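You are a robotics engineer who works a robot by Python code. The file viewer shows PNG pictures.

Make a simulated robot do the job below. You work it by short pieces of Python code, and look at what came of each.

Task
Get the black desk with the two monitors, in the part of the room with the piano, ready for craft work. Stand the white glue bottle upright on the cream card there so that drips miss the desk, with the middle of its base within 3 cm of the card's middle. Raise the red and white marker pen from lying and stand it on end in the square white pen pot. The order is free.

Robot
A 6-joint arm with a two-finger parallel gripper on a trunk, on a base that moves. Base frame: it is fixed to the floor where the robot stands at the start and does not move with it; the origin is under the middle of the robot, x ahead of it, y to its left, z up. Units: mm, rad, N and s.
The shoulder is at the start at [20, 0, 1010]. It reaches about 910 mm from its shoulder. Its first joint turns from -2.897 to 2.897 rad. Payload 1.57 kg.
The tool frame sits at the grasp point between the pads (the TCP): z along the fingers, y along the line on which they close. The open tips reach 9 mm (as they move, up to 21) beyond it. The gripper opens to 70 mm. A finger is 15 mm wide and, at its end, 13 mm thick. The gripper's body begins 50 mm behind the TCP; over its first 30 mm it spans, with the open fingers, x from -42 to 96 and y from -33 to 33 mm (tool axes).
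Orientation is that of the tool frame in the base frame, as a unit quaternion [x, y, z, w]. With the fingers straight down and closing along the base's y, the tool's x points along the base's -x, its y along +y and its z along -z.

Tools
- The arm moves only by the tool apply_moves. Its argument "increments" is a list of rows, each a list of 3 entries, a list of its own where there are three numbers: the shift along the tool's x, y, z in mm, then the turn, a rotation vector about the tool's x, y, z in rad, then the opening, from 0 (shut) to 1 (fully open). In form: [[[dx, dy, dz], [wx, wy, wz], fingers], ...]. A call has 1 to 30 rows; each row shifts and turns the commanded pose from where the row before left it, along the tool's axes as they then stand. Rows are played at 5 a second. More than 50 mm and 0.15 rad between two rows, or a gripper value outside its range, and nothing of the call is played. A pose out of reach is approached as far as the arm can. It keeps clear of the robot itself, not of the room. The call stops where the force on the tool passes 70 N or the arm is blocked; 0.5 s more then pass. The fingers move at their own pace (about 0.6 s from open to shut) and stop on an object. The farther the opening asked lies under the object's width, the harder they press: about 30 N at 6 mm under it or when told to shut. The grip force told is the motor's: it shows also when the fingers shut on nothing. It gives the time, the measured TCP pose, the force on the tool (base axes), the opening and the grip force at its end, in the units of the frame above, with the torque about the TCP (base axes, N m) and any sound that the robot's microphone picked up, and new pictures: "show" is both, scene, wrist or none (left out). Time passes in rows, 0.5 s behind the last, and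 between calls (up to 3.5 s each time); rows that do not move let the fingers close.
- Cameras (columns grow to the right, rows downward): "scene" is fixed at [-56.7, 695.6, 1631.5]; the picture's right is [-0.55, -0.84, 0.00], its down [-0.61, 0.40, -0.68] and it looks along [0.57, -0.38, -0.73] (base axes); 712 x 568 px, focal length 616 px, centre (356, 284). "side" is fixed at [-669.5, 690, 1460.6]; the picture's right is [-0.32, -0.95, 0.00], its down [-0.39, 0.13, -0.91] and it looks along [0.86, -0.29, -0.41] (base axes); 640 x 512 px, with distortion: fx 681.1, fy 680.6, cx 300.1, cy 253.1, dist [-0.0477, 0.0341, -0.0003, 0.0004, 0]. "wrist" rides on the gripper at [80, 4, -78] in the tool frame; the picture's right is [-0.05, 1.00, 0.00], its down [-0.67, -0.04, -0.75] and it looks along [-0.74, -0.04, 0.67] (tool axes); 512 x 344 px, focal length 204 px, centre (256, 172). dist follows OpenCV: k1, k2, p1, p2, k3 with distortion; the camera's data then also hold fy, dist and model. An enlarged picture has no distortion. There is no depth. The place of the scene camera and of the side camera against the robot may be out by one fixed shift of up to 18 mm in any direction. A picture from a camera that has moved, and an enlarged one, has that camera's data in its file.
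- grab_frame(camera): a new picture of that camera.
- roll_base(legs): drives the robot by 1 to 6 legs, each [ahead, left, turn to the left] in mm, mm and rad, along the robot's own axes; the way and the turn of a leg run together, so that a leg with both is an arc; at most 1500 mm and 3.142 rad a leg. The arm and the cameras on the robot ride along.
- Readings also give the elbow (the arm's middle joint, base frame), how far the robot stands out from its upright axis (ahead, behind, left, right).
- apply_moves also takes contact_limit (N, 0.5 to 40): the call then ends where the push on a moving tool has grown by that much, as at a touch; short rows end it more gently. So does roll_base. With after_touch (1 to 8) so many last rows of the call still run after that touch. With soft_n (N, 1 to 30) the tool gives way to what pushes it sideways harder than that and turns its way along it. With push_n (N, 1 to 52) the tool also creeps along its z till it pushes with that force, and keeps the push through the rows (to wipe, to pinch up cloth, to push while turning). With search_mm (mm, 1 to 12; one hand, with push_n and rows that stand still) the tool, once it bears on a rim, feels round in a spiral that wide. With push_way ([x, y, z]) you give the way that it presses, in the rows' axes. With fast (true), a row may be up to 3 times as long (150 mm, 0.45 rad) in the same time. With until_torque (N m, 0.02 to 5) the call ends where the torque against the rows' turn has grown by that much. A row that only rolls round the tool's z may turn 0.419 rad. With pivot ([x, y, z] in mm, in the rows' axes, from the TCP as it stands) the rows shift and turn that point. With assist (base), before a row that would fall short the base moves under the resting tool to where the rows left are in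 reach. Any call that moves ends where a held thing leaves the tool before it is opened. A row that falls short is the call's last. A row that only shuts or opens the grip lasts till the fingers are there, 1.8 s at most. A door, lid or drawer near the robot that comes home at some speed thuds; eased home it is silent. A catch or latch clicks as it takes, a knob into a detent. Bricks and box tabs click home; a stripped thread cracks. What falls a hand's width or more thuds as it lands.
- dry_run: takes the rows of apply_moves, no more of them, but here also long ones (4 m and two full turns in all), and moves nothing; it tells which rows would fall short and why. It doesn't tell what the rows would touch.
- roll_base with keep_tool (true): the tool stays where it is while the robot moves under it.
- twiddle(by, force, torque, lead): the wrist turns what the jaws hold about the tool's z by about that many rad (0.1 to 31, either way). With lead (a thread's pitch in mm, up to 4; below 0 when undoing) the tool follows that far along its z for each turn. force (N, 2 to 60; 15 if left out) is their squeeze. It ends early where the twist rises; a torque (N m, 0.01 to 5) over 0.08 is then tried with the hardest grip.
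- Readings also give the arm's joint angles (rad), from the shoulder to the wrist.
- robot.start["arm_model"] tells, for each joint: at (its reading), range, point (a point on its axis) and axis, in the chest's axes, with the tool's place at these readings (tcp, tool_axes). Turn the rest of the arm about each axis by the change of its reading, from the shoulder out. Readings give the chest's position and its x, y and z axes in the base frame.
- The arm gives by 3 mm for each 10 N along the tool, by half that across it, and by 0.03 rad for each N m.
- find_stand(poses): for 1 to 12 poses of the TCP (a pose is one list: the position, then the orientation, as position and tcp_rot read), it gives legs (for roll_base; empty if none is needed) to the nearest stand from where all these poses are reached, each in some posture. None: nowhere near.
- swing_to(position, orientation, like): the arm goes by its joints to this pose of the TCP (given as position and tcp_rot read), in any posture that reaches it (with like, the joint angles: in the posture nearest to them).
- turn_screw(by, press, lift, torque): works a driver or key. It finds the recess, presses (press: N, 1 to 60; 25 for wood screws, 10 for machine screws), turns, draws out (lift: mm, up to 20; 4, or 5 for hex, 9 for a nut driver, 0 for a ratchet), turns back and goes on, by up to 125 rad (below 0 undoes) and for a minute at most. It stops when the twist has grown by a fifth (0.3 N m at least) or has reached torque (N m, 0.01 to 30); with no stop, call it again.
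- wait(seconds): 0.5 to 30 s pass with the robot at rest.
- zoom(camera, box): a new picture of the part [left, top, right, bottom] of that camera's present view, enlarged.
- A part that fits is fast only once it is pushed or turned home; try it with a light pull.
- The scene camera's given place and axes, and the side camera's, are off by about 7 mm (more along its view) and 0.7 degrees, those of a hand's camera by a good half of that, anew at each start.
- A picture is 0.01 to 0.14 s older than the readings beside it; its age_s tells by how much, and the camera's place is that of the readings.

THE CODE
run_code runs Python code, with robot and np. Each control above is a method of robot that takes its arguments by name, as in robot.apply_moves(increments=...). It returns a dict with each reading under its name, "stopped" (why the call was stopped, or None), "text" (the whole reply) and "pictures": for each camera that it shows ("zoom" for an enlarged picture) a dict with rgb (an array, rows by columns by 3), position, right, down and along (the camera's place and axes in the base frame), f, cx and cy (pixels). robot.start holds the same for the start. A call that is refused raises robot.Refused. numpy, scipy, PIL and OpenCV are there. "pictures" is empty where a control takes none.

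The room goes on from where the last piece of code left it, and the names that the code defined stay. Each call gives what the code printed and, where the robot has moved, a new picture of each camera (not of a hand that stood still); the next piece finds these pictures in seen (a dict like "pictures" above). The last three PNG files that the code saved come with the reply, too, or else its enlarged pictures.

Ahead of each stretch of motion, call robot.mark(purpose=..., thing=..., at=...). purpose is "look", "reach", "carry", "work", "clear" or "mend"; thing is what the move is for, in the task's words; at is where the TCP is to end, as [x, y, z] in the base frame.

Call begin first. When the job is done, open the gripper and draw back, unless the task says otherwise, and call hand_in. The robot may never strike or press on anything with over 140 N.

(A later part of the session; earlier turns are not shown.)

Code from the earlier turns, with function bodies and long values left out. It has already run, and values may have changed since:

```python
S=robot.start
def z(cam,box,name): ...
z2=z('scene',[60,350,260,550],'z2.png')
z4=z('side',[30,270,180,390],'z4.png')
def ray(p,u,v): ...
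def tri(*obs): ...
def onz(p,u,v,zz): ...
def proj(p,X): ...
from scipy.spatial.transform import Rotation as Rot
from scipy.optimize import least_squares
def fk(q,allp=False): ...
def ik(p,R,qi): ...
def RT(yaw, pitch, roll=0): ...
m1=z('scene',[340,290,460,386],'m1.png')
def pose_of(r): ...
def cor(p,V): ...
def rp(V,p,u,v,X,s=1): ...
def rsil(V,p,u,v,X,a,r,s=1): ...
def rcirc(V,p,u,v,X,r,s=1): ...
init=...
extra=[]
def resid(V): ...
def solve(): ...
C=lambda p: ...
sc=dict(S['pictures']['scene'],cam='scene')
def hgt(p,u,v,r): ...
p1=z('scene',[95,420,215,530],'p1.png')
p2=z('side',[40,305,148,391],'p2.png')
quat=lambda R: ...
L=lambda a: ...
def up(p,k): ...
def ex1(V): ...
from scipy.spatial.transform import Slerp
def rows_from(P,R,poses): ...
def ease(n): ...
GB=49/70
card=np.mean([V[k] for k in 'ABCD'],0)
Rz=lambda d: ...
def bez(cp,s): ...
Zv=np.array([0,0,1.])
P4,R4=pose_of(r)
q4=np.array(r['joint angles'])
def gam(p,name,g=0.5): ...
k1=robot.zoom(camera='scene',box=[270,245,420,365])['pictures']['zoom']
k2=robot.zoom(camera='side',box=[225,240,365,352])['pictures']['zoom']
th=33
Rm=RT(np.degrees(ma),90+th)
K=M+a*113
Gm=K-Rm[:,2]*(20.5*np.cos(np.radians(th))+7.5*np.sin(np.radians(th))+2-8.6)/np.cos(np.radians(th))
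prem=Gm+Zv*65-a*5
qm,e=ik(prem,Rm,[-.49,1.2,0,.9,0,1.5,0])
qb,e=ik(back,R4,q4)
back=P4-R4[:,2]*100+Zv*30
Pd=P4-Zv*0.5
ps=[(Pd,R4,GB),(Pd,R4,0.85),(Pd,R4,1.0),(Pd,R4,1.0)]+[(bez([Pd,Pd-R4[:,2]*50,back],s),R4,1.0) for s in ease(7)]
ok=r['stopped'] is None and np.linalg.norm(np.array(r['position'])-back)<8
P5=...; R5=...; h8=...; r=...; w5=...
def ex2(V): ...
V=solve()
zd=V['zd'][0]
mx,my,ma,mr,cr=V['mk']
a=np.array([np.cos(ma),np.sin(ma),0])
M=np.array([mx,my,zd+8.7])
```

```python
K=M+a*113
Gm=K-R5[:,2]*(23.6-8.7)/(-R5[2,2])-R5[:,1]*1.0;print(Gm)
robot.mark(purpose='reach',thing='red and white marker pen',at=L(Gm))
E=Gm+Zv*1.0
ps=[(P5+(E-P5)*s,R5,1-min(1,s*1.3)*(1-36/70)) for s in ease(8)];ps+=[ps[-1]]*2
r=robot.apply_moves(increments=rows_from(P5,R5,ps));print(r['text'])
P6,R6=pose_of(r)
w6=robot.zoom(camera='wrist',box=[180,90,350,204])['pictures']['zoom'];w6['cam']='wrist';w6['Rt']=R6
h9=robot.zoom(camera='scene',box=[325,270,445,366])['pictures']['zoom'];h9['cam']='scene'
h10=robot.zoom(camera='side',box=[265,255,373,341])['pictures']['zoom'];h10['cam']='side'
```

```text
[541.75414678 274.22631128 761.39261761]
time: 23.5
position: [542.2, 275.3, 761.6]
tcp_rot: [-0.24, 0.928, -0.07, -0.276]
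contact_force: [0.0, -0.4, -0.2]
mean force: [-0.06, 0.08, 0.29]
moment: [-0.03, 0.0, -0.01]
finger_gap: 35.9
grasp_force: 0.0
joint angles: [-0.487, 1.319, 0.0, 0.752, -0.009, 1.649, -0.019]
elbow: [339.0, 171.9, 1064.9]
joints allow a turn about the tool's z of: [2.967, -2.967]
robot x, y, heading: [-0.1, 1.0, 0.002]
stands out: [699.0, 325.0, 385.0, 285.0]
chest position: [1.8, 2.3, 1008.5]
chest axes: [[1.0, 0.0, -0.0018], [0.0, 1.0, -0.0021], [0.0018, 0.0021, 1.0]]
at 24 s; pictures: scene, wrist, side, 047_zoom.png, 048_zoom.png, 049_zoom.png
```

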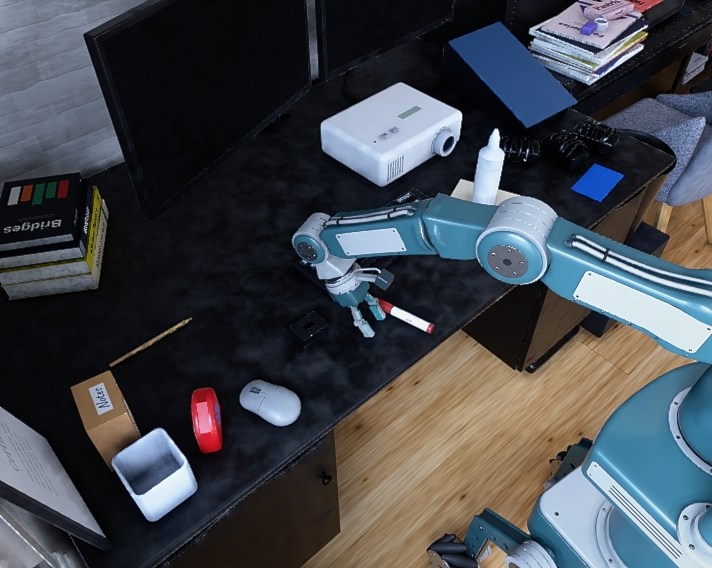

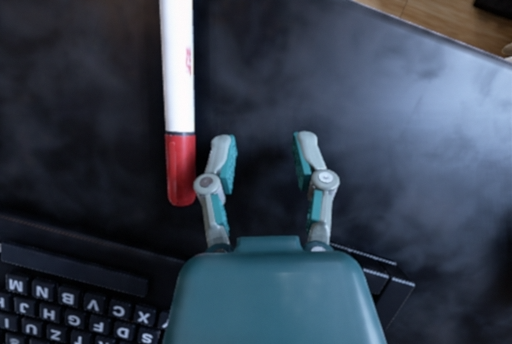

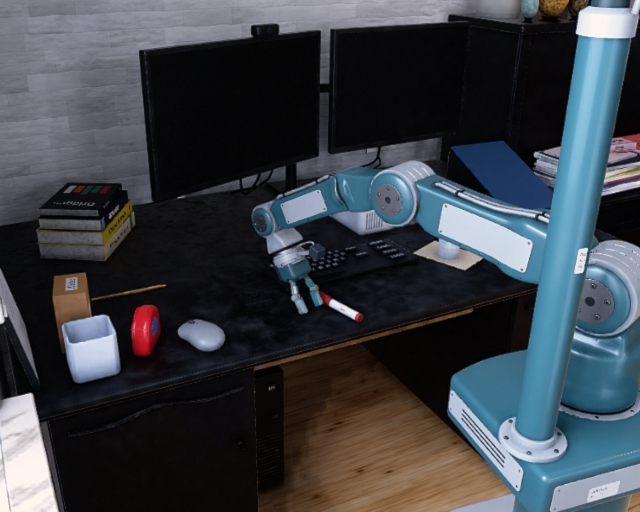

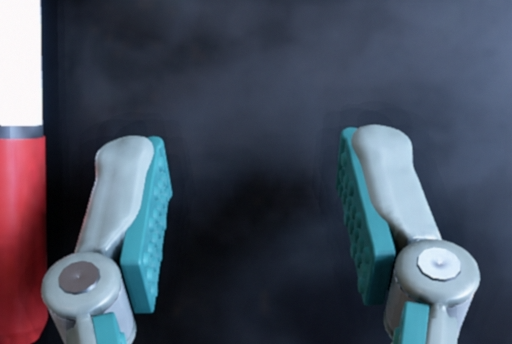

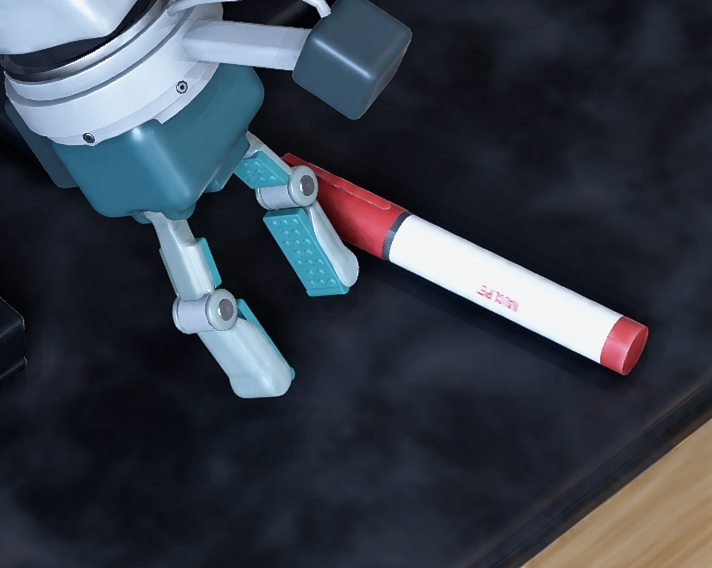

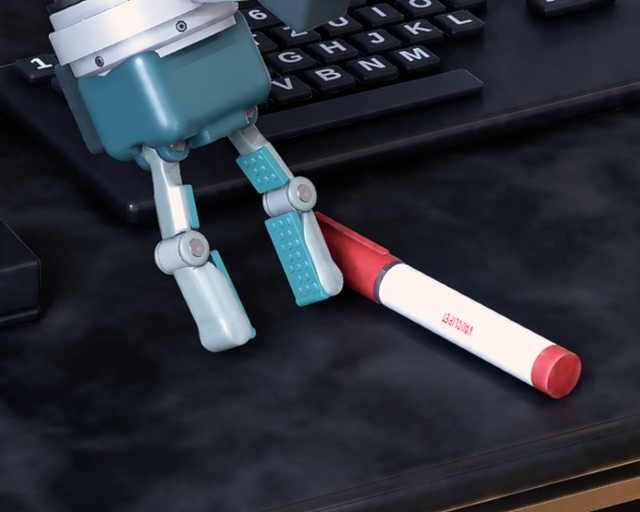

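```python
w7=robot.zoom(camera='wrist',box=[20,0,356,226])['pictures']['zoom'];w7['cam']='wrist';w7['Rt']=R6
h11=robot.zoom(camera='scene',box=[325,270,445,366])['pictures']['zoom'];h11['cam']='scene'
h12=robot.zoom(camera='side',box=[265,255,373,341])['pictures']['zoom'];h12['cam']='side'
def redc(p,box):
    x0,y0,x1,y1=box;im=p['rgb'][y0:y1,x0:x1].astype(int);m=(im[...,0]>110)&(im[...,0]-im[...,1]>45);yy,xx=np.nonzero(m);return round(xx.mean()+x0,1),round(yy.mean()+y0,1)
print(redc(h9,(570,290,700,400)),redc(h11,(570,290,700,400)),redc(h10,(510,320,620,420)),redc(h12,(510,320,620,420)))
print('tail',tri((C(h9),636,351),(C(h10),565,375)),onz(C(h9),636,351,zd+8.7),onz(C(h10),565,375,zd+8.7))
```

```text
(np.float64(623.3), np.float64(345.0)) (np.float64(623.3), np.float64(344.9)) (np.float64(555.3), np.float64(370.5)) (np.float64(555.2), np.float64(370.4))
tail (array([469.4, 186.2, 745.9]), [0.0, 0.0]) [469.  186.6 746.5] [468.5 186.7 746.5]
at 24 s; pictures: 051_zoom.png, 052_zoom.png, 053_zoom.png
```

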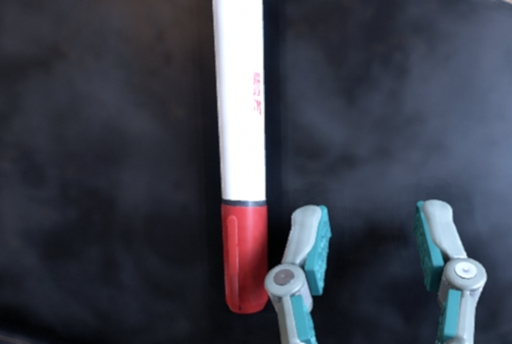

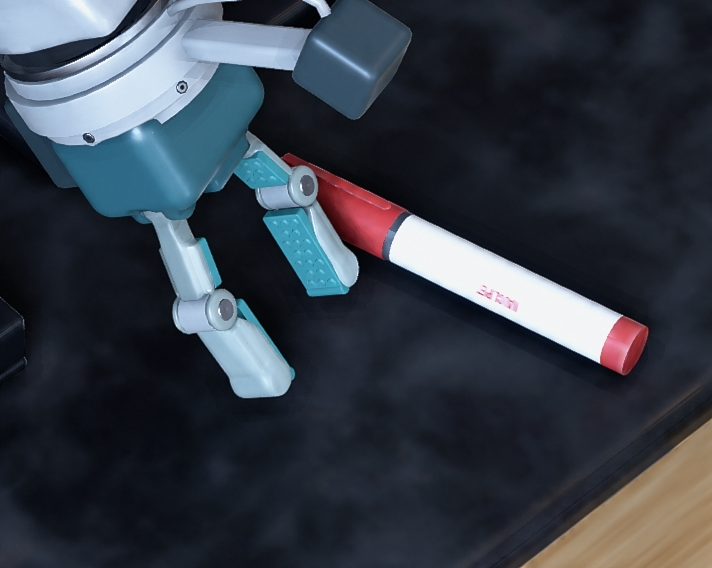

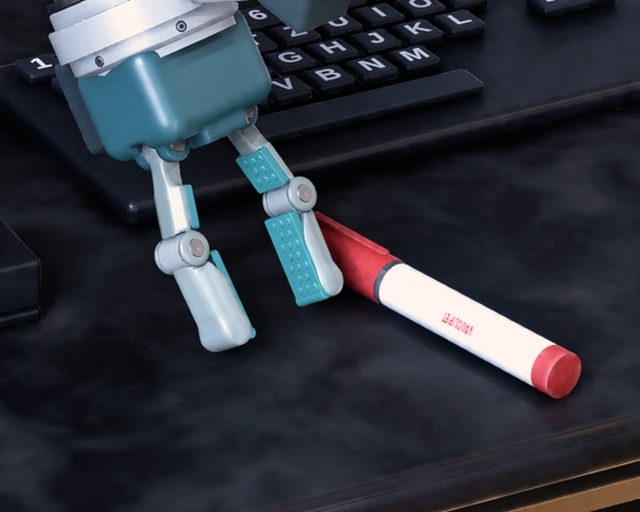

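```python
def f(x):
    a=np.array([np.cos(x[2]),np.sin(x[2]),0]);M=np.array([x[0],x[1],zd+8.7]);r=[]
    r+=list(rp(V,h9,636,351,M))+list(rp(V,h10,565,375,M))
    for o in[(w7,213,10),(w7,262,10),(w7,221,195),(w7,265,195),(h9,415,214),(h9,389,259),(h9,621,315),(h9,600,362)]: r+=rsil(V,*o,M,a,mr)
    return r
s=least_squares(f,[469,186,.5]);print(s.x,np.round(s.fun,1))
a2=np.array([np.cos(s.x[2]),np.sin(s.x[2]),0]);M2=np.array([s.x[0],s.x[1],zd+8.7])
print('ring',(onz(C(w7),243,203,zd+16.8)-M2)@a2,'end',(onz(C(w7),247,313,zd+10)-M2)@a2)
K2=M2+a2*113
Rm2=Rz(np.degrees(s.x[2]-ma))@R6
G2=K2-Rm2[:,2]*(23.3-8.7)/(-Rm2[2,2]);print(G2,'shift in tool',R6.T@(G2-P6),'axis in tool',Rm2.T@a2)
print(ik(G2,Rm2,r['joint angles']))
print('kb front edge',onz(C(k1),315,254,747),onz(C(k1),690,2,747),'space bar',onz(C(k1),385,150,753))
for nm,t in {'corner':[-42,0,-50],'cornerR':[-42,-33,-50],'cornerL':[-42,33,-50]}.items(): print(nm,(G2+Rm2@t).round())
```

```text
[4.69089178e+02 1.86310854e+02 3.93213886e-01] [ 0.2 -0.2  0.1 -0.6  0.1 -0.7  0.4  0.4 -0.   0.2 -0.6 -0. ]
ring 87.71673267125189 end 137.23571973075224
[582.28670566 233.17018592 761.09201798] shift in tool [-12.49644142 -56.27204014  -7.70841755] axis in tool [-0.83782312  0.00547963 -0.54591427]
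(array([-0.39269126,  1.46019915,  0.        ,  0.47249659,  0.00490007,
        1.78642127,  0.0038168 ]), np.float64(1.2140860871129654e-06))
kb front edge [633.8 293.8 747. ] [667.6  73.5 747. ] space bar [662.5 240.2 753. ]
corner [640. 257. 780.]
cornerR [653. 226. 780.]
cornerL [628. 287. 780.]
at 24 s; pictures: none, as the robot has not moved
```

```python
Rm2=RT(np.degrees(s.x[2]),121)
G2=K2-Rm2[:,2]*(23.4-8.7)/(-Rm2[2,2]);print(G2)
sl=Slerp([0,1],Rot.from_matrix([R6,Rm2]))
ps=[]
for t in ease(14):
    u=bez([[0],[0],[0],[0],[1],[1],[1],[1]],t)[0];hh=bez([[0],[30],[48],[40],[40],[48],[30],[0]],t)[0]
    ps.append((P6+(G2-P6)*u+Zv*hh,sl(u).as_matrix(),(36+4*u)/70))
ps+=[ps[-1]]*2
for p,R,g in ps: 
    tip=p+R@[-0,0,19.5];print(round((tip-K2)@Rm2[:,1],1),round(p[2]-21-zd,1),end=' | ')
rows=rows_from(P6,R6,[(p,R,36/70 if i<6 else 40/70) for i,(p,R,g) in enumerate(ps)])
print(robot.dry_run(increments=rows)['text'])
```

```text
[581.62385409 232.99213095 761.19201798]
53.0 5.8 | 53.0 13.6 | 52.8 23.6 | 51.3 32.8 | 46.9 39.3 | 38.3 42.6 | 26.5 43.5 | 14.7 42.4 | 6.1 39.0 | 1.7 32.4 | 0.3 23.2 | 0.0 13.2 | 0.0 5.4 | -0.0 2.4 | -0.0 2.4 | -0.0 2.4 | every row is in reach
at 24 s; pictures: scene, wrist, side
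```

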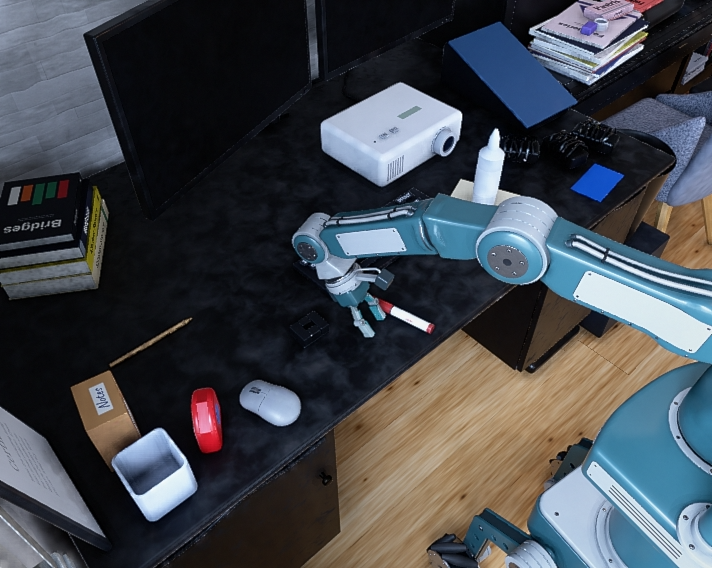

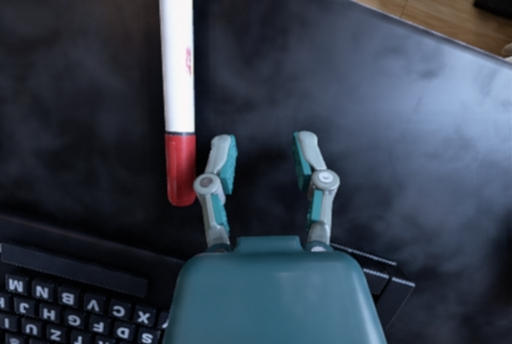

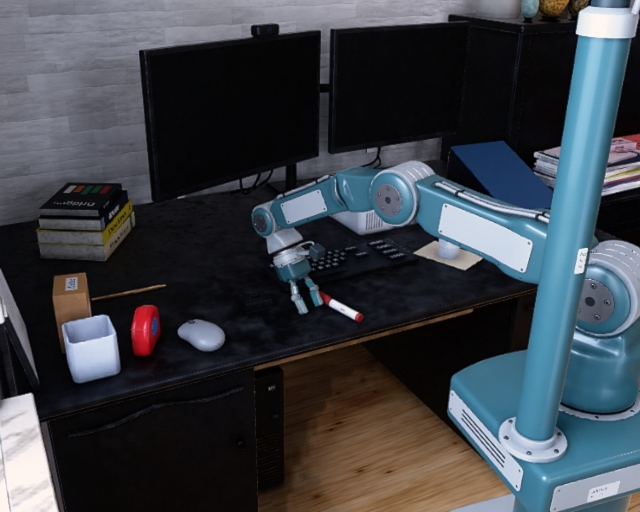

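```python
robot.mark(purpose='mend',thing='red and white marker pen',at=L(G2))
r=robot.apply_moves(increments=rows);print(r['text'])
P7,R7=pose_of(r)
w8=robot.zoom(camera='wrist',box=[130,40,400,222])['pictures']['zoom'];w8['cam']='wrist';w8['Rt']=R7
h13=robot.zoom(camera='scene',box=[330,255,450,351])['pictures']['zoom'];h13['cam']='scene'
h14=robot.zoom(camera='side',box=[270,250,378,336])['pictures']['zoom'];h14['cam']='side'
```

```text
time: 26.8
position: [582.8, 233.2, 763.4]
tcp_rot: [-0.189, 0.945, -0.053, -0.261]
contact_force: [0.1, 0.0, -0.1]
mean force: [0.0, -0.53, 0.15]
moment: [-0.02, 0.02, 0.0]
finger_gap: 39.6
grasp_force: 0.2
joint angles: [-0.393, 1.377, 0.0, 0.616, 0.0, 1.684, -0.002]
elbow: [354.6, 139.2, 1042.8]
joints allow a turn about the tool's z of: [2.967, -2.967]
robot x, y, heading: [-0.1, 1.0, 0.002]
stands out: [737.0, 325.0, 328.0, 285.0]
chest position: [1.9, 2.1, 1008.5]
chest axes: [[1.0, 0.0, -0.0019], [0.0, 1.0, -0.0018], [0.0019, 0.0018, 1.0]]
at 27 s; pictures: scene, wrist, side, 057_zoom.png, 058_zoom.png, 059_zoom.png
```

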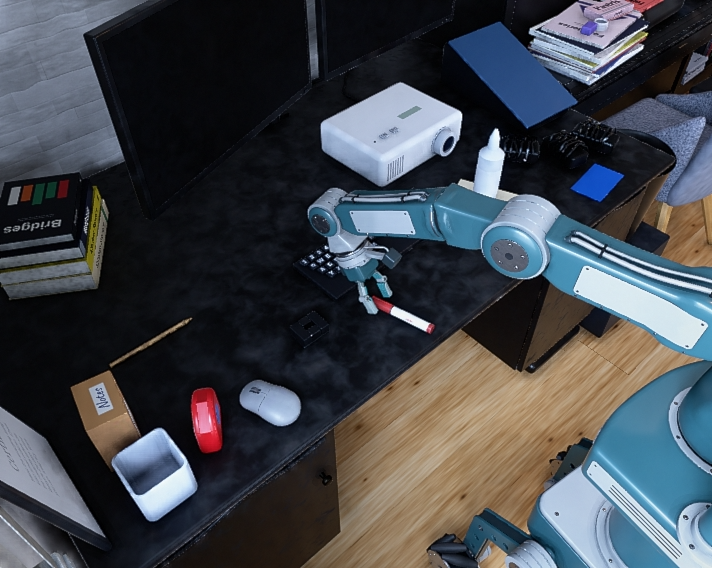

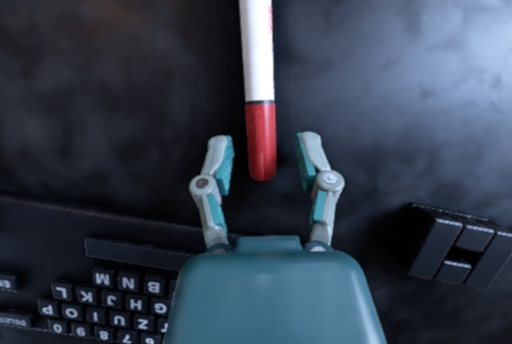

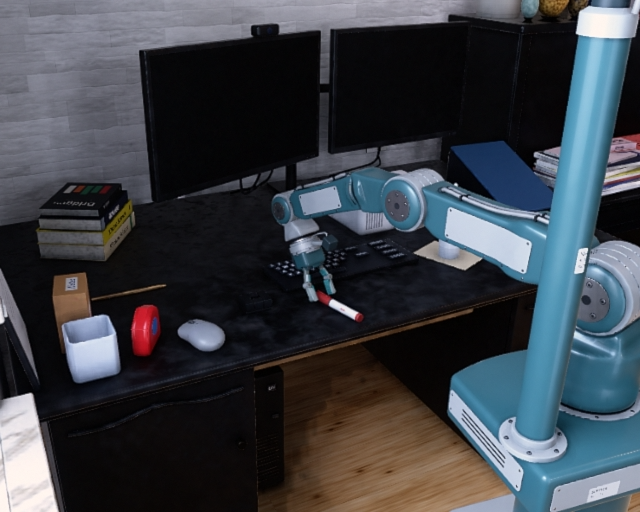

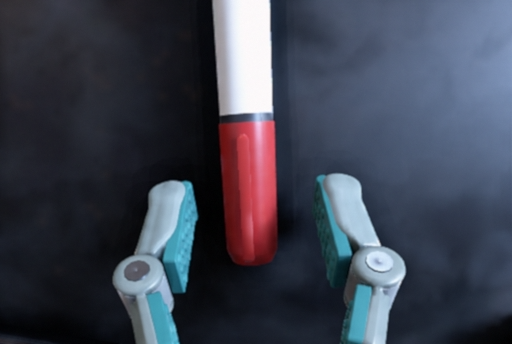

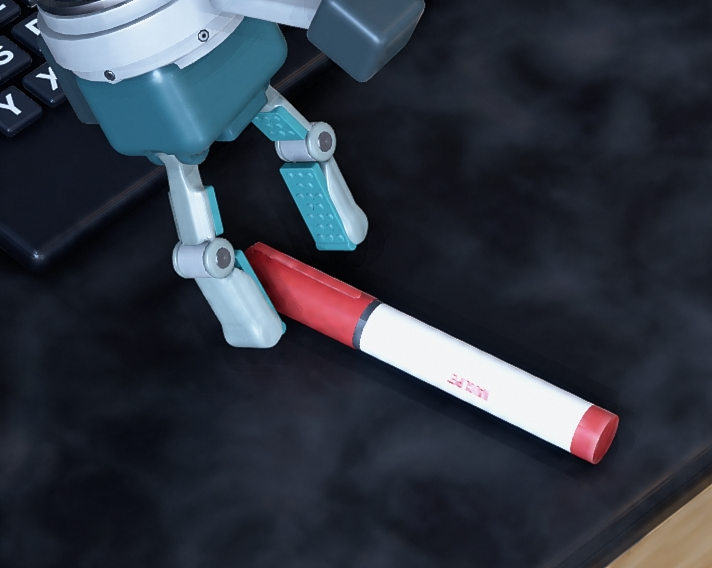

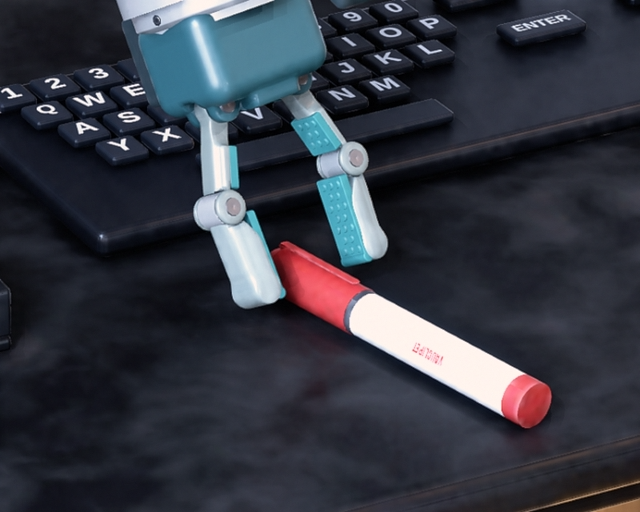

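```python
GM=11.5/70
E=P7-Zv*2.4-R7[:,1]*0.5
robot.mark(purpose='reach',thing='red and white marker pen',at=L(E))
r=robot.apply_moves(increments=rows_from(P7,R7,[(P7+(E-P7)*.6,R7,33/70),(E,R7,25/70),(E,R7,GM),(E,R7,GM),(E,R7,GM)]));print(r['text'])
P8,R8=pose_of(r);q8=np.array(r['joint angles'])
w9=robot.zoom(camera='wrist',box=[130,40,400,222])['pictures']['zoom'];w9['cam']='wrist';w9['Rt']=R8
h15=robot.zoom(camera='scene',box=[330,255,450,351])['pictures']['zoom'];h15['cam']='scene'
h16=robot.zoom(camera='side',box=[270,250,378,336])['pictures']['zoom'];h16['cam']='side'
```

```text
time: 28.4
position: [583.0, 233.2, 759.2]
tcp_rot: [-0.19, 0.945, -0.053, -0.263]
contact_force: [-0.6, 0.1, 0.1]
mean force: [-0.03, -0.26, -0.07]
moment: [0.04, 0.02, 0.04]
finger_gap: 17.2
grasp_force: 29.8
joint angles: [-0.391, 1.391, 0.0, 0.599, -0.003, 1.691, -0.003]
elbow: [356.3, 137.9, 1036.9]
joints allow a turn about the tool's z of: [2.967, -2.967]
robot x, y, heading: [-0.1, 1.0, 0.002]
stands out: [738.0, 325.0, 327.0, 285.0]
chest position: [1.9, 2.1, 1008.5]
chest axes: [[1.0, 0.0, -0.0019], [0.0, 1.0, -0.0018], [0.0019, 0.0018, 1.0]]
at 28 s; pictures: scene, wrist, side, 062_zoom.png, 063_zoom.png, 064_zoom.png
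```

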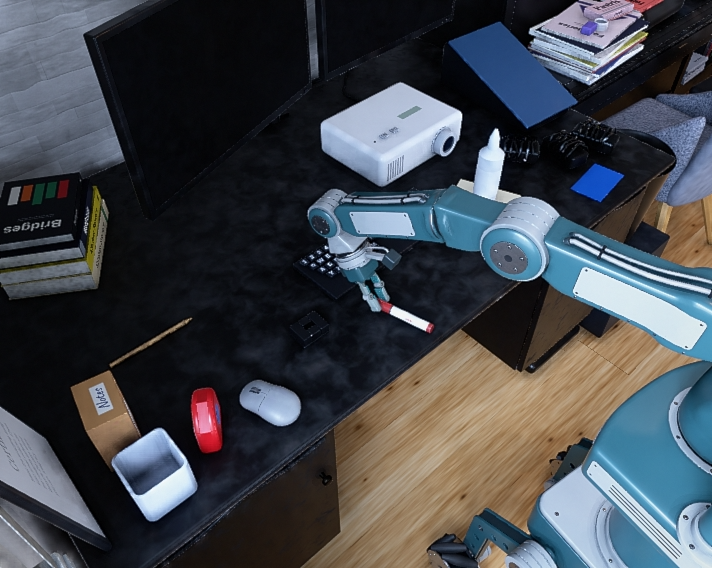

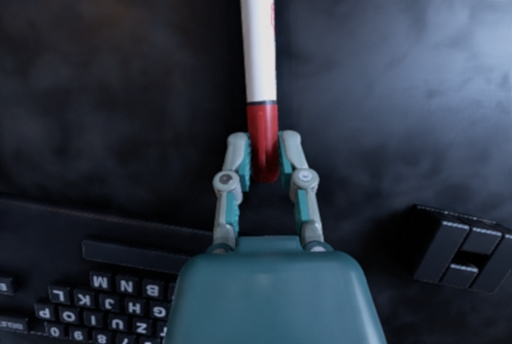

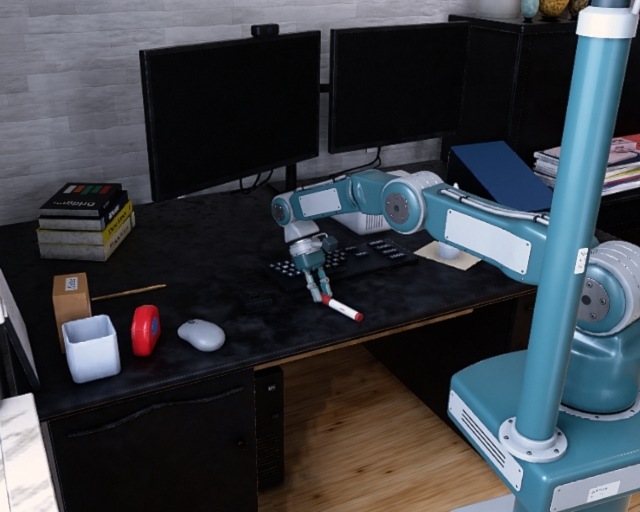

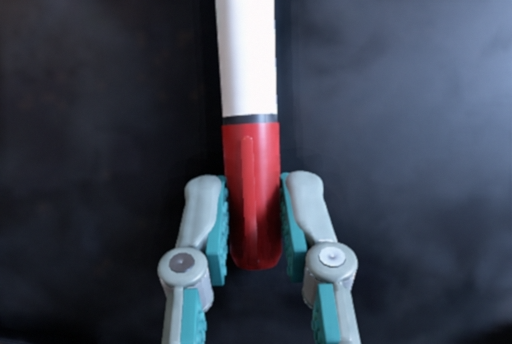

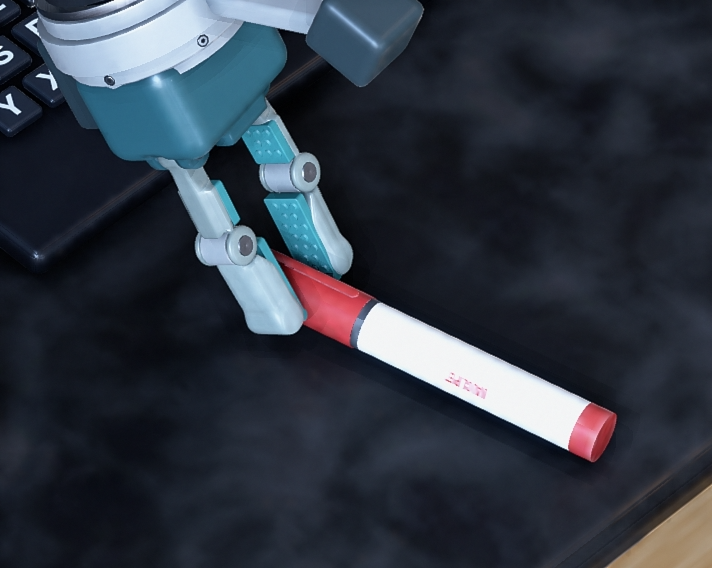

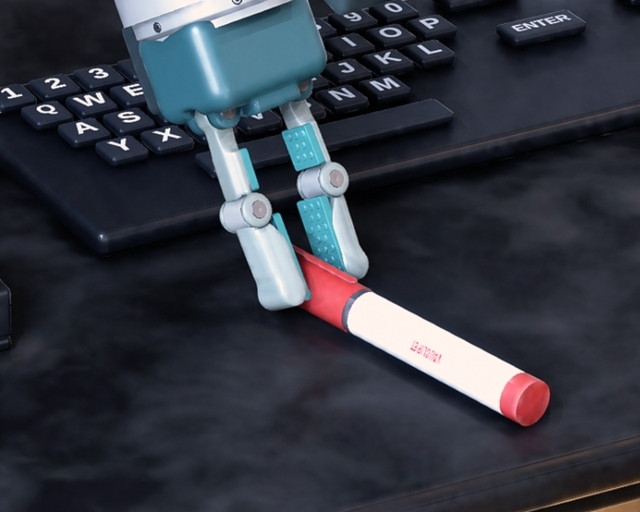

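```python
def sdf(X,c,ang,hw,rc):
    d=np.abs(Rz(-np.degrees(ang))[:2,:2]@(X[:2]-c))-(hw-rc);return np.linalg.norm(np.maximum(d,0))+min(max(d),0)-rc
def hit(p,u,v,zz):
    o,d=ray(p,u,v);return o+d*(zz-o[2])/d[2]
outer=[(p1,200,157),(p1,300,91),(p1,430,83),(p1,495,171),(p1,152,258),(p1,220,365),(p1,380,42),(p1,133,215),(p1,270,404),(p2,200,96),(p2,330,67),(p2,420,100),(p2,440,142),(p2,385,61),(p2,132,124),(p2,195,237)]
inner=[(p1,330,360),(p1,470,258),(p1,272,389),(p1,507,215),(p1,195,298),(p2,250,219),(p2,400,187),(p2,192,227),(p2,437,166)]
bottom=[(p1,420,487),(p1,530,405),(p1,342,523),(p2,300,452),(p2,420,420),(p2,232,463)]
def fpot(x):
    c=x[:2];r=[]
    for p,u,v in outer: r.append(sdf(hit(C(p),u,v,x[5]),c,x[2],x[3],x[4]))
    for p,u,v in inner: r.append(sdf(hit(C(p),u,v,x[5]),c,x[2],x[3]-x[6],x[4]-x[6]))
    for p,u,v in bottom: r.append(0.5*sdf(hit(C(p),u,v,x[7]),c,x[2],x[3],x[4]))
    return r
sp=least_squares(fpot,[464,722,.15,42,12,820,4,738]);print(sp.x.round(2),np.round(sp.fun,1))
pot=sp.x
def f(x):
    a=np.array([np.cos(x[2]),np.sin(x[2]),0]);M=np.array([x[0],x[1],zd+8.7]);r=[]
    r+=list(rp(V,h15,603,437,M))+list(rp(V,h16,534,404,M))
    for o in[(w9,216,10),(w9,274,10),(w9,222,110),(w9,277,110)]: r+=rsil(V,*o,M,a,mr)
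    return r
s3=least_squares(f,[469,186,.4]);print(s3.x,np.round(s3.fun,1))
tail_t=R8.T@(np.r_[s3.x[:2],zd+8.7]-P8);ax_t=R8.T@np.array([np.cos(s3.x[2]),np.sin(s3.x[2]),0]);print(tail_t,ax_t)
```

```text
[4.5925e+02 7.2138e+02 1.4000e-01 4.2010e+01 1.2230e+01 8.2283e+02
 3.9800e+00 7.4122e+02] [-1.5 -1.7  1.3  0.8 -0.6  0.1  1.1 -0.4 -0.8  1.   1.7 -1.5 -1.4 -0.5
  1.8  1.  -0.  -0.6 -1.   0.9  0.   0.2  1.4  0.1 -0.9  0.   0.  -1.
  0.5 -0.  -0.3]
[4.70271039e+02 1.86540198e+02 3.98357677e-01] [ 0.5  0.1 -0.2 -1.   0.1 -0.4 -0.   0.4]
[97.89365222  0.5456534  73.91200026] [-0.85620153  0.00146802 -0.51663989]
at 28 s; pictures: none, as the robot has not moved
```

```python
dirv=lambda d:np.array([np.cos(np.radians(d)),np.sin(np.radians(d)),0])
lean=10
def pot_pose(pc,ang,gap=2.0,zf=742.,zr=822.):
    cor_=np.r_[pc,zr]+dirv(ang+45)*(np.sqrt(2)*(38-8.4)-gap)
    yaw=np.degrees(np.arctan2(cor_[1]-2,cor_[0]-21))
    pitch=np.degrees(np.arcsin(-ax_t[2]))+lean
    R=RT(yaw,pitch);u=R@ax_t
    T=cor_-u*(zr-zf)/u[2]
    return T-R@tail_t,R,T,u,yaw,pitch
Pf,Rf,Tf,uf,yawf,pitf=pot_pose(pot[:2],np.degrees(pot[2]));print(Pf,Tf,uf,yawf,pitf,ik(Pf,Rf,[-1,1.2,0,.8,0,.3,0]))
Th=Tf+Zv*108-dirv(yawf)*6
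Ph=Th-Rf@tail_t
pit8=np.degrees(np.arctan2(-R8[2,2],R8[:2,2]@dirv(22.5)[:2]));yaw8=np.degrees(np.arctan2(-R8[0,1],R8[1,1]));print(pit8,yaw8)
dR=RT(yaw8,pit8).T@R8
c0=np.array([21,2,0.]);pol=lambda P:np.array([np.hypot(*(P-c0)[:2]),np.degrees(np.arctan2(*(P-c0)[1::-1])),P[2]])
A0,A1=pol(P8),pol(Ph);ps=[];q=q8
for t in ease(26):
    u=bez([[0],[0],[0.1],[0.8],[1],[1]],t)[0];w=bez([[0],[0],[0.15],[0.9],[1],[1]],t)[0]
    zz=bez([[A0[2]],[A0[2]+95],[A0[2]+150],[A1[2]+25],[A1[2]+25],[A1[2]]],t)[0]
    rad=A0[0]+(A1[0]-A0[0])*w;an=A0[1]+(A1[1]-A0[1])*u
    p=c0+dirv(an)*rad+Zv*zz
    R=RT(yaw8+(yawf-yaw8)*u,pit8+(pitf-pit8)*w)@Rot.from_rotvec(Rot.from_matrix(dR).as_rotvec()*(1-w)).as_matrix()
    ps.append((p,R,GM));q,e=ik(p,R,q);print(p.round(),'tail',(p+R@tail_t).round(),'cam',(p+R@[105,0,-70]).round(),q.round(2),round(e,1))
ps+=[ps[-1]]*2
rows=rows_from(P8,R8,ps);print(max(np.linalg.norm(x[0]) for x in rows),max(np.linalg.norm(x[1]) for x in rows))
print(robot.dry_run(increments=rows)['text'])
print('tape top',tri((C(z2),483,150),(C(z4),487,160)),'frame',onz(C(sc),108,540,zd),tri((C(sc),0,407),(C(dict(S['pictures']['side'],cam='side')),0,270)))
```

```text
[480.92903279 748.2542844  864.35591383] [475.92061056 741.15536024 742.        ] [0.08974558 0.14866502 0.9848068 ] 58.39723452835275 41.107130748775106 (array([-1.01992775e+00,  1.49845422e+00,  0.00000000e+00,  2.10505176e-01,
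       -1.03307947e-03,  5.55710802e-01,  1.19879085e-03]), np.float64(9.333807836698352))
121.10688637028134 22.74010203607892
[583. 233. 761.] tail [470. 187. 749.] cam [533. 212. 875.] [-0.39  1.41  0.    0.57 -0.    1.71 -0.  ] 0.0
[583. 233. 767.] tail [470. 187. 754.] cam [533. 213. 881.] [-0.39  1.4   0.    0.58 -0.    1.71 -0.  ] 0.0
[583. 234. 776.] tail [471. 187. 763.] cam [533. 213. 890.] [-0.4   1.38  0.    0.59 -0.    1.71 -0.  ] 0.0
[584. 236. 788.] tail [472. 189. 774.] cam [533. 214. 902.] [-0.4   1.35  0.    0.61 -0.    1.72 -0.  ] 0.0
[585. 240. 802.] tail [473. 192. 786.] cam [533. 217. 915.] [-0.4   1.32  0.    0.62 -0.    1.72 -0.  ] 0.0
[587. 247. 818.] tail [476. 199. 799.] cam [533. 223. 929.] [-0.41  1.3   0.    0.62 -0.    1.72 -0.  ] 0.0
[591. 259. 834.] tail [481. 209. 811.] cam [533. 232. 943.] [-0.43  1.27  0.    0.61 -0.    1.71 -0.  ] 0.0
[595. 277. 852.] tail [488. 225. 821.] cam [532. 246. 957.] [-0.45  1.25  0.    0.6  -0.    1.69 -0.  ] 0.0
[599. 302. 870.] tail [496. 248. 830.] cam [530. 265. 969.] [-0.48  1.23  0.    0.57 -0.    1.65 -0.  ] 0.0
[603. 335. 889.] tail [506. 279. 837.] cam [527. 291. 979.] [-0.52  1.21  0.    0.54 -0.    1.6  -0.  ] 0.0
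[605. 375. 907.] tail [517. 319. 842.] cam [522. 322. 986.] [-0.57  1.2   0.    0.5  -0.    1.53 -0.  ] 0.0
[603. 421. 924.] tail [526. 366. 846.] cam [516. 358. 989.] [-0.63  1.2   0.    0.45 -0.    1.45 -0.  ] 0.0
[597. 472. 939.] tail [532. 420. 849.] cam [507. 399. 990.] [-0.69  1.21  0.    0.4   0.    1.35 -0.  ] 0.0
[586. 524. 953.] tail [534. 476. 852.] cam [497. 441. 987.] [-0.75  1.23  0.    0.34  0.    1.26 -0.  ] 0.0
[571. 574. 964.] tail [531. 533. 856.] cam [484. 483. 983.] [-0.81  1.29  0.    0.21  0.    1.2  -0.  ] 0.2
[553. 619. 973.] tail [524. 585. 859.] cam [471. 523. 977.] [-0.86  1.29  0.    0.21  0.    1.08 -0.  ] 1.8
[535. 657. 979.] tail [514. 631. 861.] cam [457. 557. 971.] [-0.91  1.3   0.    0.21 -0.    0.97 -0.  ] 3.5
[518. 687. 983.] tail [503. 667. 863.] cam [445. 586. 966.] [-0.94  1.31  0.    0.21 -0.    0.88  0.  ] 5.3
[504. 709. 984.] tail [493. 695. 863.] cam [434. 607. 960.] [-0.97  1.32  0.    0.21 -0.    0.82  0.  ] 6.7
[493. 725. 983.] tail [485. 713. 862.] cam [426. 621. 955.] [-0.99  1.33  0.    0.21 -0.    0.77  0.  ] 7.7
[486. 734. 982.] tail [479. 725. 859.] cam [420. 631. 951.] [-1.01  1.33  0.    0.21 -0.    0.74  0.  ] 8.3
[481. 739. 979.] tail [476. 732. 857.] cam [417. 636. 947.] [-1.01  1.34  0.    0.21 -0.    0.72  0.  ] 8.4
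[479. 742. 977.] tail [474. 735. 854.] cam [415. 638. 944.] [-1.02  1.34  0.    0.21 -0.    0.71  0.  ] 8.4
[478. 743. 974.] tail [473. 736. 852.] cam [414. 639. 941.] [-1.02  1.35  0.    0.21 -0.    0.71  0.  ] 8.2
[478. 743. 973.] tail [473. 736. 851.] cam [414. 639. 940.] [-1.02  1.35  0.    0.21 -0.    0.71  0.  ] 8.1
[478. 743. 972.] tail [473. 736. 850.] cam [414. 639. 939.] [-1.02  1.35  0.    0.21 -0.    0.7   0.  ] 8.1
54.640944833743795 0.15006057228546793
would fall short: row 18, 19, 20, 21, 22, 23, 24, 25, 26, 27, 28 (row 18: the arm is stretched; short by 25.0 mm and 0.052 rad; no clear posture reaches the last pose from here; it does with the base 71.0 mm ahead and 71.0 to the left; with assist the robot looks for a place from which the rows are in reach)
tape top (array([503.8, 616.3, 826.4]), [2.5, 2.5]) frame [429.4 817.1 737.8] (array([615.3, 866. , 891.1]), [1.5, 1.5])
at 28 s; pictures: scene, wrist, side
```

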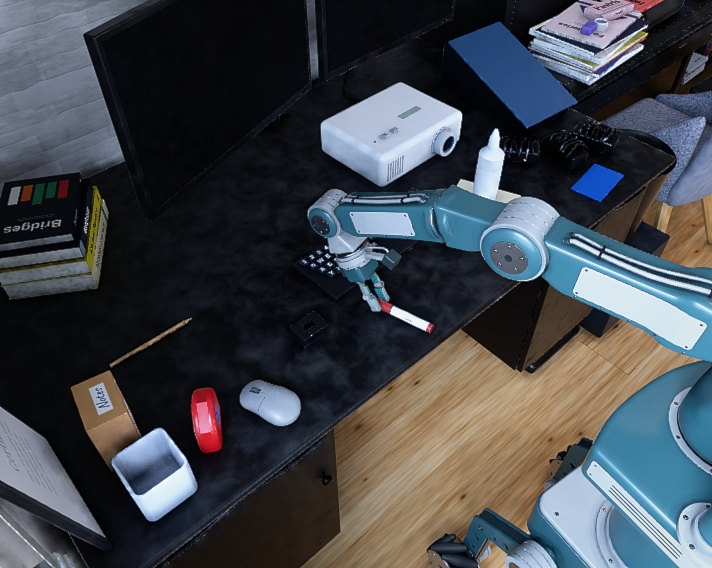

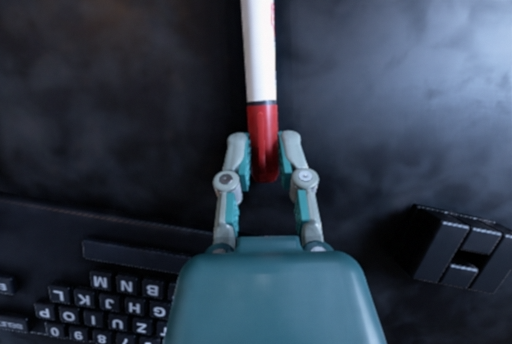

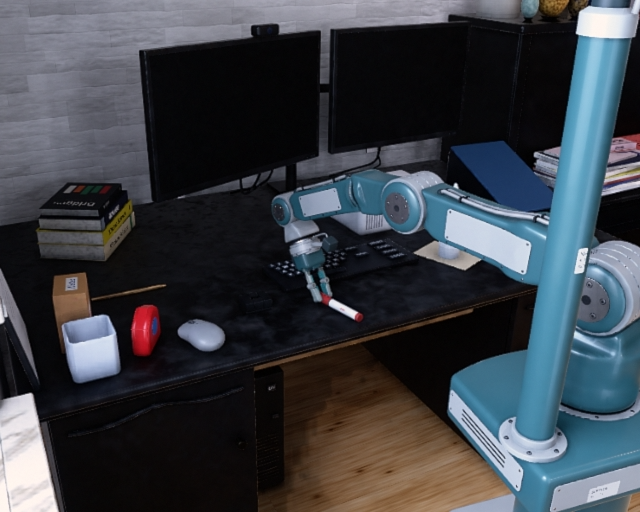

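```python
def pot_pose(pc,ang,gap=2.0,zf=742.,zr=822.,lean=10):
    cor_=np.r_[pc,zr]-dirv(ang+45)*(np.sqrt(2)*(38-8.4)-gap)
    yaw=np.degrees(np.arctan2(cor_[1]-2,cor_[0]-21))
    pitch=np.degrees(np.arcsin(-ax_t[2]))-lean
    R=RT(yaw,pitch);u=R@ax_t
    T=cor_-u*(zr-zf)/u[2]
    return T-R@tail_t,R,T,u,yaw,pitch
Pf,Rf,Tf,uf,yawf,pitf=pot_pose(pot[:2],np.degrees(pot[2]));qf,e=ik(Pf,Rf,[-1,1.1,0,1.2,0,-.3,0]);print(Pf,Tf,uf,yawf,pitf,qf.round(2),e)
Th=Tf+Zv*110+dirv(yawf)*6;Ph=Th-Rf@tail_t;qh,e=ik(Ph,Rf,qf);print(Ph,qh.round(2),e)
for lift in (110,150):
    Pl=P8+Zv*lift-dirv(22.5)*15;Rl=RT(yaw8,112)
    ql,e=ik(Pl,Rl,q8);print('lift',lift,ql.round(2),e)
    for t in np.linspace(0,1,11):
        p,R=fk(ql+(qh-ql)*t);print(p.round(),'tail',(p+R@tail_t).round(),'cam',(p+R@[105,0,-70]).round())
print('tape',[tri((C(z2),*u),(C(z4),*v)) for u,v in [((460,152),(455,163)),((488,148),(488,160)),((470,236),(448,253)),((500,233),(486,254))]], onz(C(z2),500,291,zd),onz(C(z4),485,363,zd))
```

```text
[425.73712699 672.40234199 859.94250815] [442.66287091 701.54908504 742.        ] [-0.09087921 -0.14797625  0.98480658] 58.928313456011765 21.107130748775106 [-1.03  1.04  0.    1.34  0.   -0.44 -0.  ] 1.6338875842382525e-07
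[428.83378777 677.54147538 969.94250815] [-1.03  0.86  0.    1.33  0.   -0.25 -0.  ] 1.5668440459656066e-07
lift 110 [-0.39  1.01  0.    1.02 -0.    1.5  -0.  ] 7.298926058890449e-07
[569. 227. 869.] tail [460. 182. 837.] cam [504. 200. 973.]
[575. 273. 859.] tail [475. 223. 809.] cam [498. 234. 951.]
[579. 320. 854.] tail [490. 269. 787.] cam [492. 270. 931.]
[579. 369. 854.] tail [503. 319. 771.] cam [486. 307. 914.]
[574. 418. 858.] tail [513. 373. 762.] cam [479. 346. 900.]
[564. 468. 867.] tail [518. 429. 760.] cam [470. 387. 890.]
[548. 517. 881.] tail [517. 487. 766.] cam [458. 428. 883.]
[527. 563. 898.] tail [511. 545. 778.] cam [444. 470. 881.]
[500. 606. 919.] tail [496. 602. 797.] cam [425. 511. 882.]
[467. 644. 943.] tail [475. 657. 822.] cam [402. 551. 888.]
[429. 678. 970.] tail [446. 707. 852.] cam [376. 589. 897.]
lift 150 [-0.39  0.96  0.    0.99 -0.    1.57 -0.  ] 6.869583681746869e-07
[569. 227. 909.] tail [460. 182. 877.] cam [ 504.  200. 1013.]
[576. 273. 895.] tail [475. 224. 845.] cam [498. 234. 987.]
[579. 320. 886.] tail [490. 269. 819.] cam [493. 270. 963.]
[579. 369. 881.] tail [503. 319. 799.] cam [487. 308. 941.]
[574. 419. 882.] tail [513. 373. 786.] cam [480. 347. 923.]
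[564. 469. 887.] tail [518. 429. 780.] cam [471. 387. 909.]
[549. 517. 896.] tail [518. 487. 781.] cam [459. 429. 899.]
[527. 563. 910.] tail [511. 546. 789.] cam [444. 470. 892.]
[500. 606. 927.] tail [497. 603. 804.] cam [425. 512. 890.]
[467. 645. 947.] tail [475. 657. 825.] cam [403. 551. 892.]
[429. 678. 970.] tail [446. 707. 852.] cam [376. 589. 897.]
tape [(array([511.8, 628.5, 823.1]), [4.1, 4.1]), (array([503. , 614.8, 826.9]), [3.7, 3.7]), (array([478.5, 640.2, 796.4]), [1.3, 1.3]), (array([470.5, 625.1, 797.5]), [0.4, 0.4])] [474.1 634.7 737.8] [476.3 630.9 737.8]
at 28 s; pictures: none, as the robot has not moved
```

```python
def pot_pose(pc,ang,yaw,gap=2.0,zf=742.,zr=822.,lean=10):
    dc=dirv(ang+225)
    cor_=np.r_[pc,zr]+dc*(np.sqrt(2)*(38-8.4)-gap)
    R=RT(yaw,np.degrees(np.arcsin(-ax_t[2])))
    R=Rot.from_rotvec(np.cross(Zv,dc)*np.radians(lean)).as_matrix()@R;u=R@ax_t
    T=cor_-u*(zr-zf)/u[2]
    return T-R@tail_t,R,T,u
def carry(yaw,n=28,show=False):
    Pf,Rf,Tf,uf=pot_pose(pot[:2],np.degrees(pot[2]),yaw)
    Th=Tf+Zv*108-dirv(np.degrees(pot[2])+225)*6;Ph=Th-Rf@tail_t
    A0,A1=pol(P8),pol(Ph);ps=[];q=q8;Q=[];sl=Slerp([0,1],Rot.from_matrix([R8,Rf]));em=0
    for t in ease(n):
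        u=bez([[0],[0],[0.15],[0.7],[1],[1]],t)[0];w=bez([[0],[0],[0.3],[0.8],[1],[1]],t)[0];v=bez([[0],[0],[-0.1],[0.7],[1],[1]],t)[0]
        zz=bez([[A0[2]],[A0[2]+95],[A0[2]+160],[A1[2]+25],[A1[2]+25],[A1[2]]],t)[0]
        p=c0+dirv(A0[1]+(A1[1]-A0[1])*u)*(A0[0]+(A1[0]-A0[0])*v)+Zv*zz
        R=sl(np.clip(w,0,1)).as_matrix();ps.append((p,R,GM));q,e=ik(p,R,q);Q.append(q);em=max(em,e)
        if show: print(p.round(),'tail',(p+R@tail_t).round(),'cam',(p+R@[105,0,-70]).round(),q.round(2),round(e,1))
    Q=np.array(Q);qf,e=ik(Pf,Rf,q)
    print(yaw,'min j6',np.abs(Q[:,5]).min().round(2),'min j4',Q[:,3].min().round(2),'max step',np.abs(np.diff(Q,axis=0)).max(0).round(2),'hover',q.round(2),'final',qf.round(2),round(max(e,em),1))
    return ps,Pf,Rf,Tf,uf,Ph
for y in (15,23,30,38): carry(y)
ps,Pf,Rf,Tf,uf,Ph=carry(23,show=True)
```

```text
15 min j6 0.58 min j4 0.57 max step [0.08 0.07 0.   0.08 0.24 0.14 0.27] hover [-1.21  1.04  0.    0.96 -1.41  0.82  1.92] final [-1.22  1.2   0.    0.98 -1.57  0.81  2.15] 0.0
23 min j6 0.47 min j4 0.57 max step [0.08 0.07 0.   0.08 0.28 0.15 0.31] hover [-1.19  0.98  0.    1.09 -1.56  0.68  1.99] final [-1.19  1.14  0.    1.1  -1.77  0.7   2.26] 0.0
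30 min j6 0.37 min j4 0.57 max step [0.07 0.07 0.   0.08 0.34 0.15 0.35] hover [-1.17  0.94  0.    1.18 -1.72  0.57  2.07] final [-1.17  1.11  0.    1.19 -1.97  0.62  2.37] 0.0
38 min j6 0.25 min j4 0.57 max step [0.07 0.07 0.   0.08 0.45 0.16 0.46] hover [-1.13  0.91  0.    1.25 -1.95  0.45  2.21] final [-1.13  1.07  0.    1.26 -2.23  0.54  2.53] 0.0
[583. 233. 761.] tail [470. 187. 748.] cam [533. 212. 875.] [-0.39  1.41  0.    0.57 -0.    1.71 -0.  ] 0.0
[583. 233. 766.] tail [470. 187. 753.] cam [533. 213. 880.] [-0.39  1.4   0.    0.58 -0.    1.71 -0.  ] 0.0
[583. 234. 774.] tail [470. 187. 761.] cam [533. 213. 888.] [-0.4   1.37  0.    0.6  -0.    1.7  -0.  ] 0.0
[582. 235. 785.] tail [469. 188. 770.] cam [531. 213. 898.] [-0.4   1.34  0.    0.64  0.    1.69  0.  ] 0.0
[581. 237. 797.] tail [469. 191. 780.] cam [528. 215. 910.] [-0.4   1.29  0.    0.7   0.    1.66  0.  ] 0.0
[579. 242. 812.] tail [468. 196. 791.] cam [523. 218. 922.] [-0.41  1.23  0.    0.76  0.01  1.62  0.01] 0.0
[577. 249. 827.] tail [467. 204. 800.] cam [516. 223. 934.] [-0.42  1.17  0.    0.84  0.01  1.56  0.02] 0.0
[575. 261. 844.] tail [466. 217. 809.] cam [507. 232. 946.] [-0.43  1.1   0.    0.91  0.02  1.49  0.04] 0.0
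[573. 277. 861.] tail [467. 234. 816.] cam [497. 244. 956.] [-0.46  1.03  0.    0.99  0.03  1.39  0.06] 0.0
[570. 297. 878.] tail [468. 258. 822.] cam [485. 261. 965.] [-0.49  0.95  0.    1.07  0.04  1.28  0.09] 0.0
[566. 324. 895.] tail [471. 288. 826.] cam [473. 284. 970.] [-0.53  0.89  0.    1.14  0.03  1.16  0.13] 0.0
[561. 355. 911.] tail [475. 324. 829.] cam [459. 312. 972.] [-0.58  0.83  0.    1.21  0.02  1.02  0.19] 0.0
[555. 390. 926.] tail [480. 365. 833.] cam [446. 345. 971.] [-0.64  0.78  0.    1.26 -0.02  0.87  0.27] 0.0
[546. 429. 940.] tail [484. 410. 836.] cam [432. 382. 967.] [-0.71  0.75  0.    1.3  -0.11  0.73  0.4 ] 0.0
[534. 470. 952.] tail [486. 458. 840.] cam [418. 422. 962.] [-0.78  0.74  0.    1.32 -0.26  0.6   0.59] 0.0
[520. 510. 962.] tail [486. 504. 845.] cam [403. 462. 955.] [-0.86  0.74  0.    1.33 -0.48  0.51  0.85] 0.0
[504. 547. 970.] tail [484. 549. 849.] cam [389. 502. 947.] [-0.93  0.76  0.    1.31 -0.77  0.47  1.16] 0.0
[488. 581. 975.] tail [479. 588. 853.] cam [375. 537. 940.] [-1.    0.79  0.    1.28 -1.03  0.48  1.44] 0.0
[472. 611. 979.] tail [473. 622. 857.] cam [363. 569. 932.] [-1.05  0.83  0.    1.25 -1.23  0.52  1.64] 0.0
[458. 634. 980.] tail [467. 650. 859.] cam [352. 594. 926.] [-1.1   0.87  0.    1.21 -1.36  0.56  1.78] 0.0
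[446. 653. 980.] tail [460. 671. 860.] cam [342. 614. 919.] [-1.13  0.9   0.    1.17 -1.44  0.6   1.86] 0.0
[437. 666. 979.] tail [455. 685. 859.] cam [335. 628. 914.] [-1.16  0.93  0.    1.14 -1.49  0.63  1.91] 0.0
[430. 674. 977.] tail [452. 695. 858.] cam [330. 637. 909.] [-1.17  0.95  0.    1.11 -1.52  0.66  1.94] 0.0
[426. 679. 974.] tail [449. 701. 856.] cam [327. 643. 905.] [-1.18  0.97  0.    1.1  -1.54  0.67  1.96] 0.0
[424. 682. 972.] tail [448. 704. 854.] cam [326. 646. 902.] [-1.19  0.97  0.    1.09 -1.55  0.68  1.98] 0.0
[424. 683. 970.] tail [448. 705. 852.] cam [325. 647. 900.] [-1.19  0.98  0.    1.09 -1.56  0.68  1.98] 0.0
[423. 683. 969.] tail [447. 705. 850.] cam [325. 647. 899.] [-1.19  0.98  0.    1.09 -1.56  0.68  1.99] 0.0
[423. 683. 968.] tail [447. 705. 850.] cam [325. 647. 898.] [-1.19  0.98  0.    1.09 -1.56  0.68  1.99] 0.0
23 min j6 0.47 min j4 0.57 max step [0.08 0.07 0.   0.08 0.28 0.15 0.31] hover [-1.19  0.98  0.    1.09 -1.56  0.68  1.99] final [-1.19  1.14  0.    1.1  -1.77  0.7   2.26] 0.0
at 28 s; pictures: none, as the robot has not moved
```

```python
rows=rows_from(P8,R8,ps+[ps[-1]]*2);print(max(np.linalg.norm(x[0]) for x in rows),max(np.linalg.norm(x[1]) for x in rows))
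d=robot.dry_run(increments=rows);print(d['text'])
if 'every row is in reach' in d['text']:
    robot.mark(purpose='carry',thing='red and white marker pen',at=L(Pf))
    r=robot.apply_moves(increments=rows);print(r['text'])
    P9,R9=pose_of(r)
    print('tail',P9+R9@tail_t,'axis',R9@ax_t)
    w10=robot.zoom(camera='wrist',box=[80,0,450,248])['pictures']['zoom'];w10['cam']='wrist';w10['Rt']=R9
    h17=robot.zoom(camera='scene',box=[30,370,260,554])['pictures']['zoom'];h17['cam']='scene'
    h18=robot.zoom(camera='side',box=[0,205,225,385])['pictures']['zoom'];h18['cam']='side'
```

```text
43.62196883359488 0.14458315234314745
every row is in reach
time: 34.5
position: [422.2, 683.2, 968.0]
tcp_rot: [-0.145, 0.818, 0.147, 0.537]
contact_force: [1.1, 0.1, -0.6]
mean force: [0.32, -0.04, -0.35]
moment: [0.0, -0.02, -0.01]
finger_gap: 17.2
grasp_force: 29.7
joint angles: [-1.192, 0.963, 0.0, 1.115, -1.567, 0.682, 2.002]
elbow: [136.3, 295.2, 1186.3]
joints allow a turn about the tool's z of: [0.873, -4.887]
robot x, y, heading: [-0.1, 1.0, 0.002]
stands out: [449.0, 327.0, 711.0, 285.0]
chest position: [-0.1, 3.2, 1009.0]
chest axes: [[1.0, 0.0, -0.0009], [0.0, 1.0, -0.0033], [0.0009, 0.0033, 1.0]]
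tail [446.43385713 705.21488245 849.78615231] axis [-0.10592384 -0.13541112  0.98511115]
at 35 s; pictures: scene, wrist, side, 070_zoom.png, 071_zoom.png, 072_zoom.png
```

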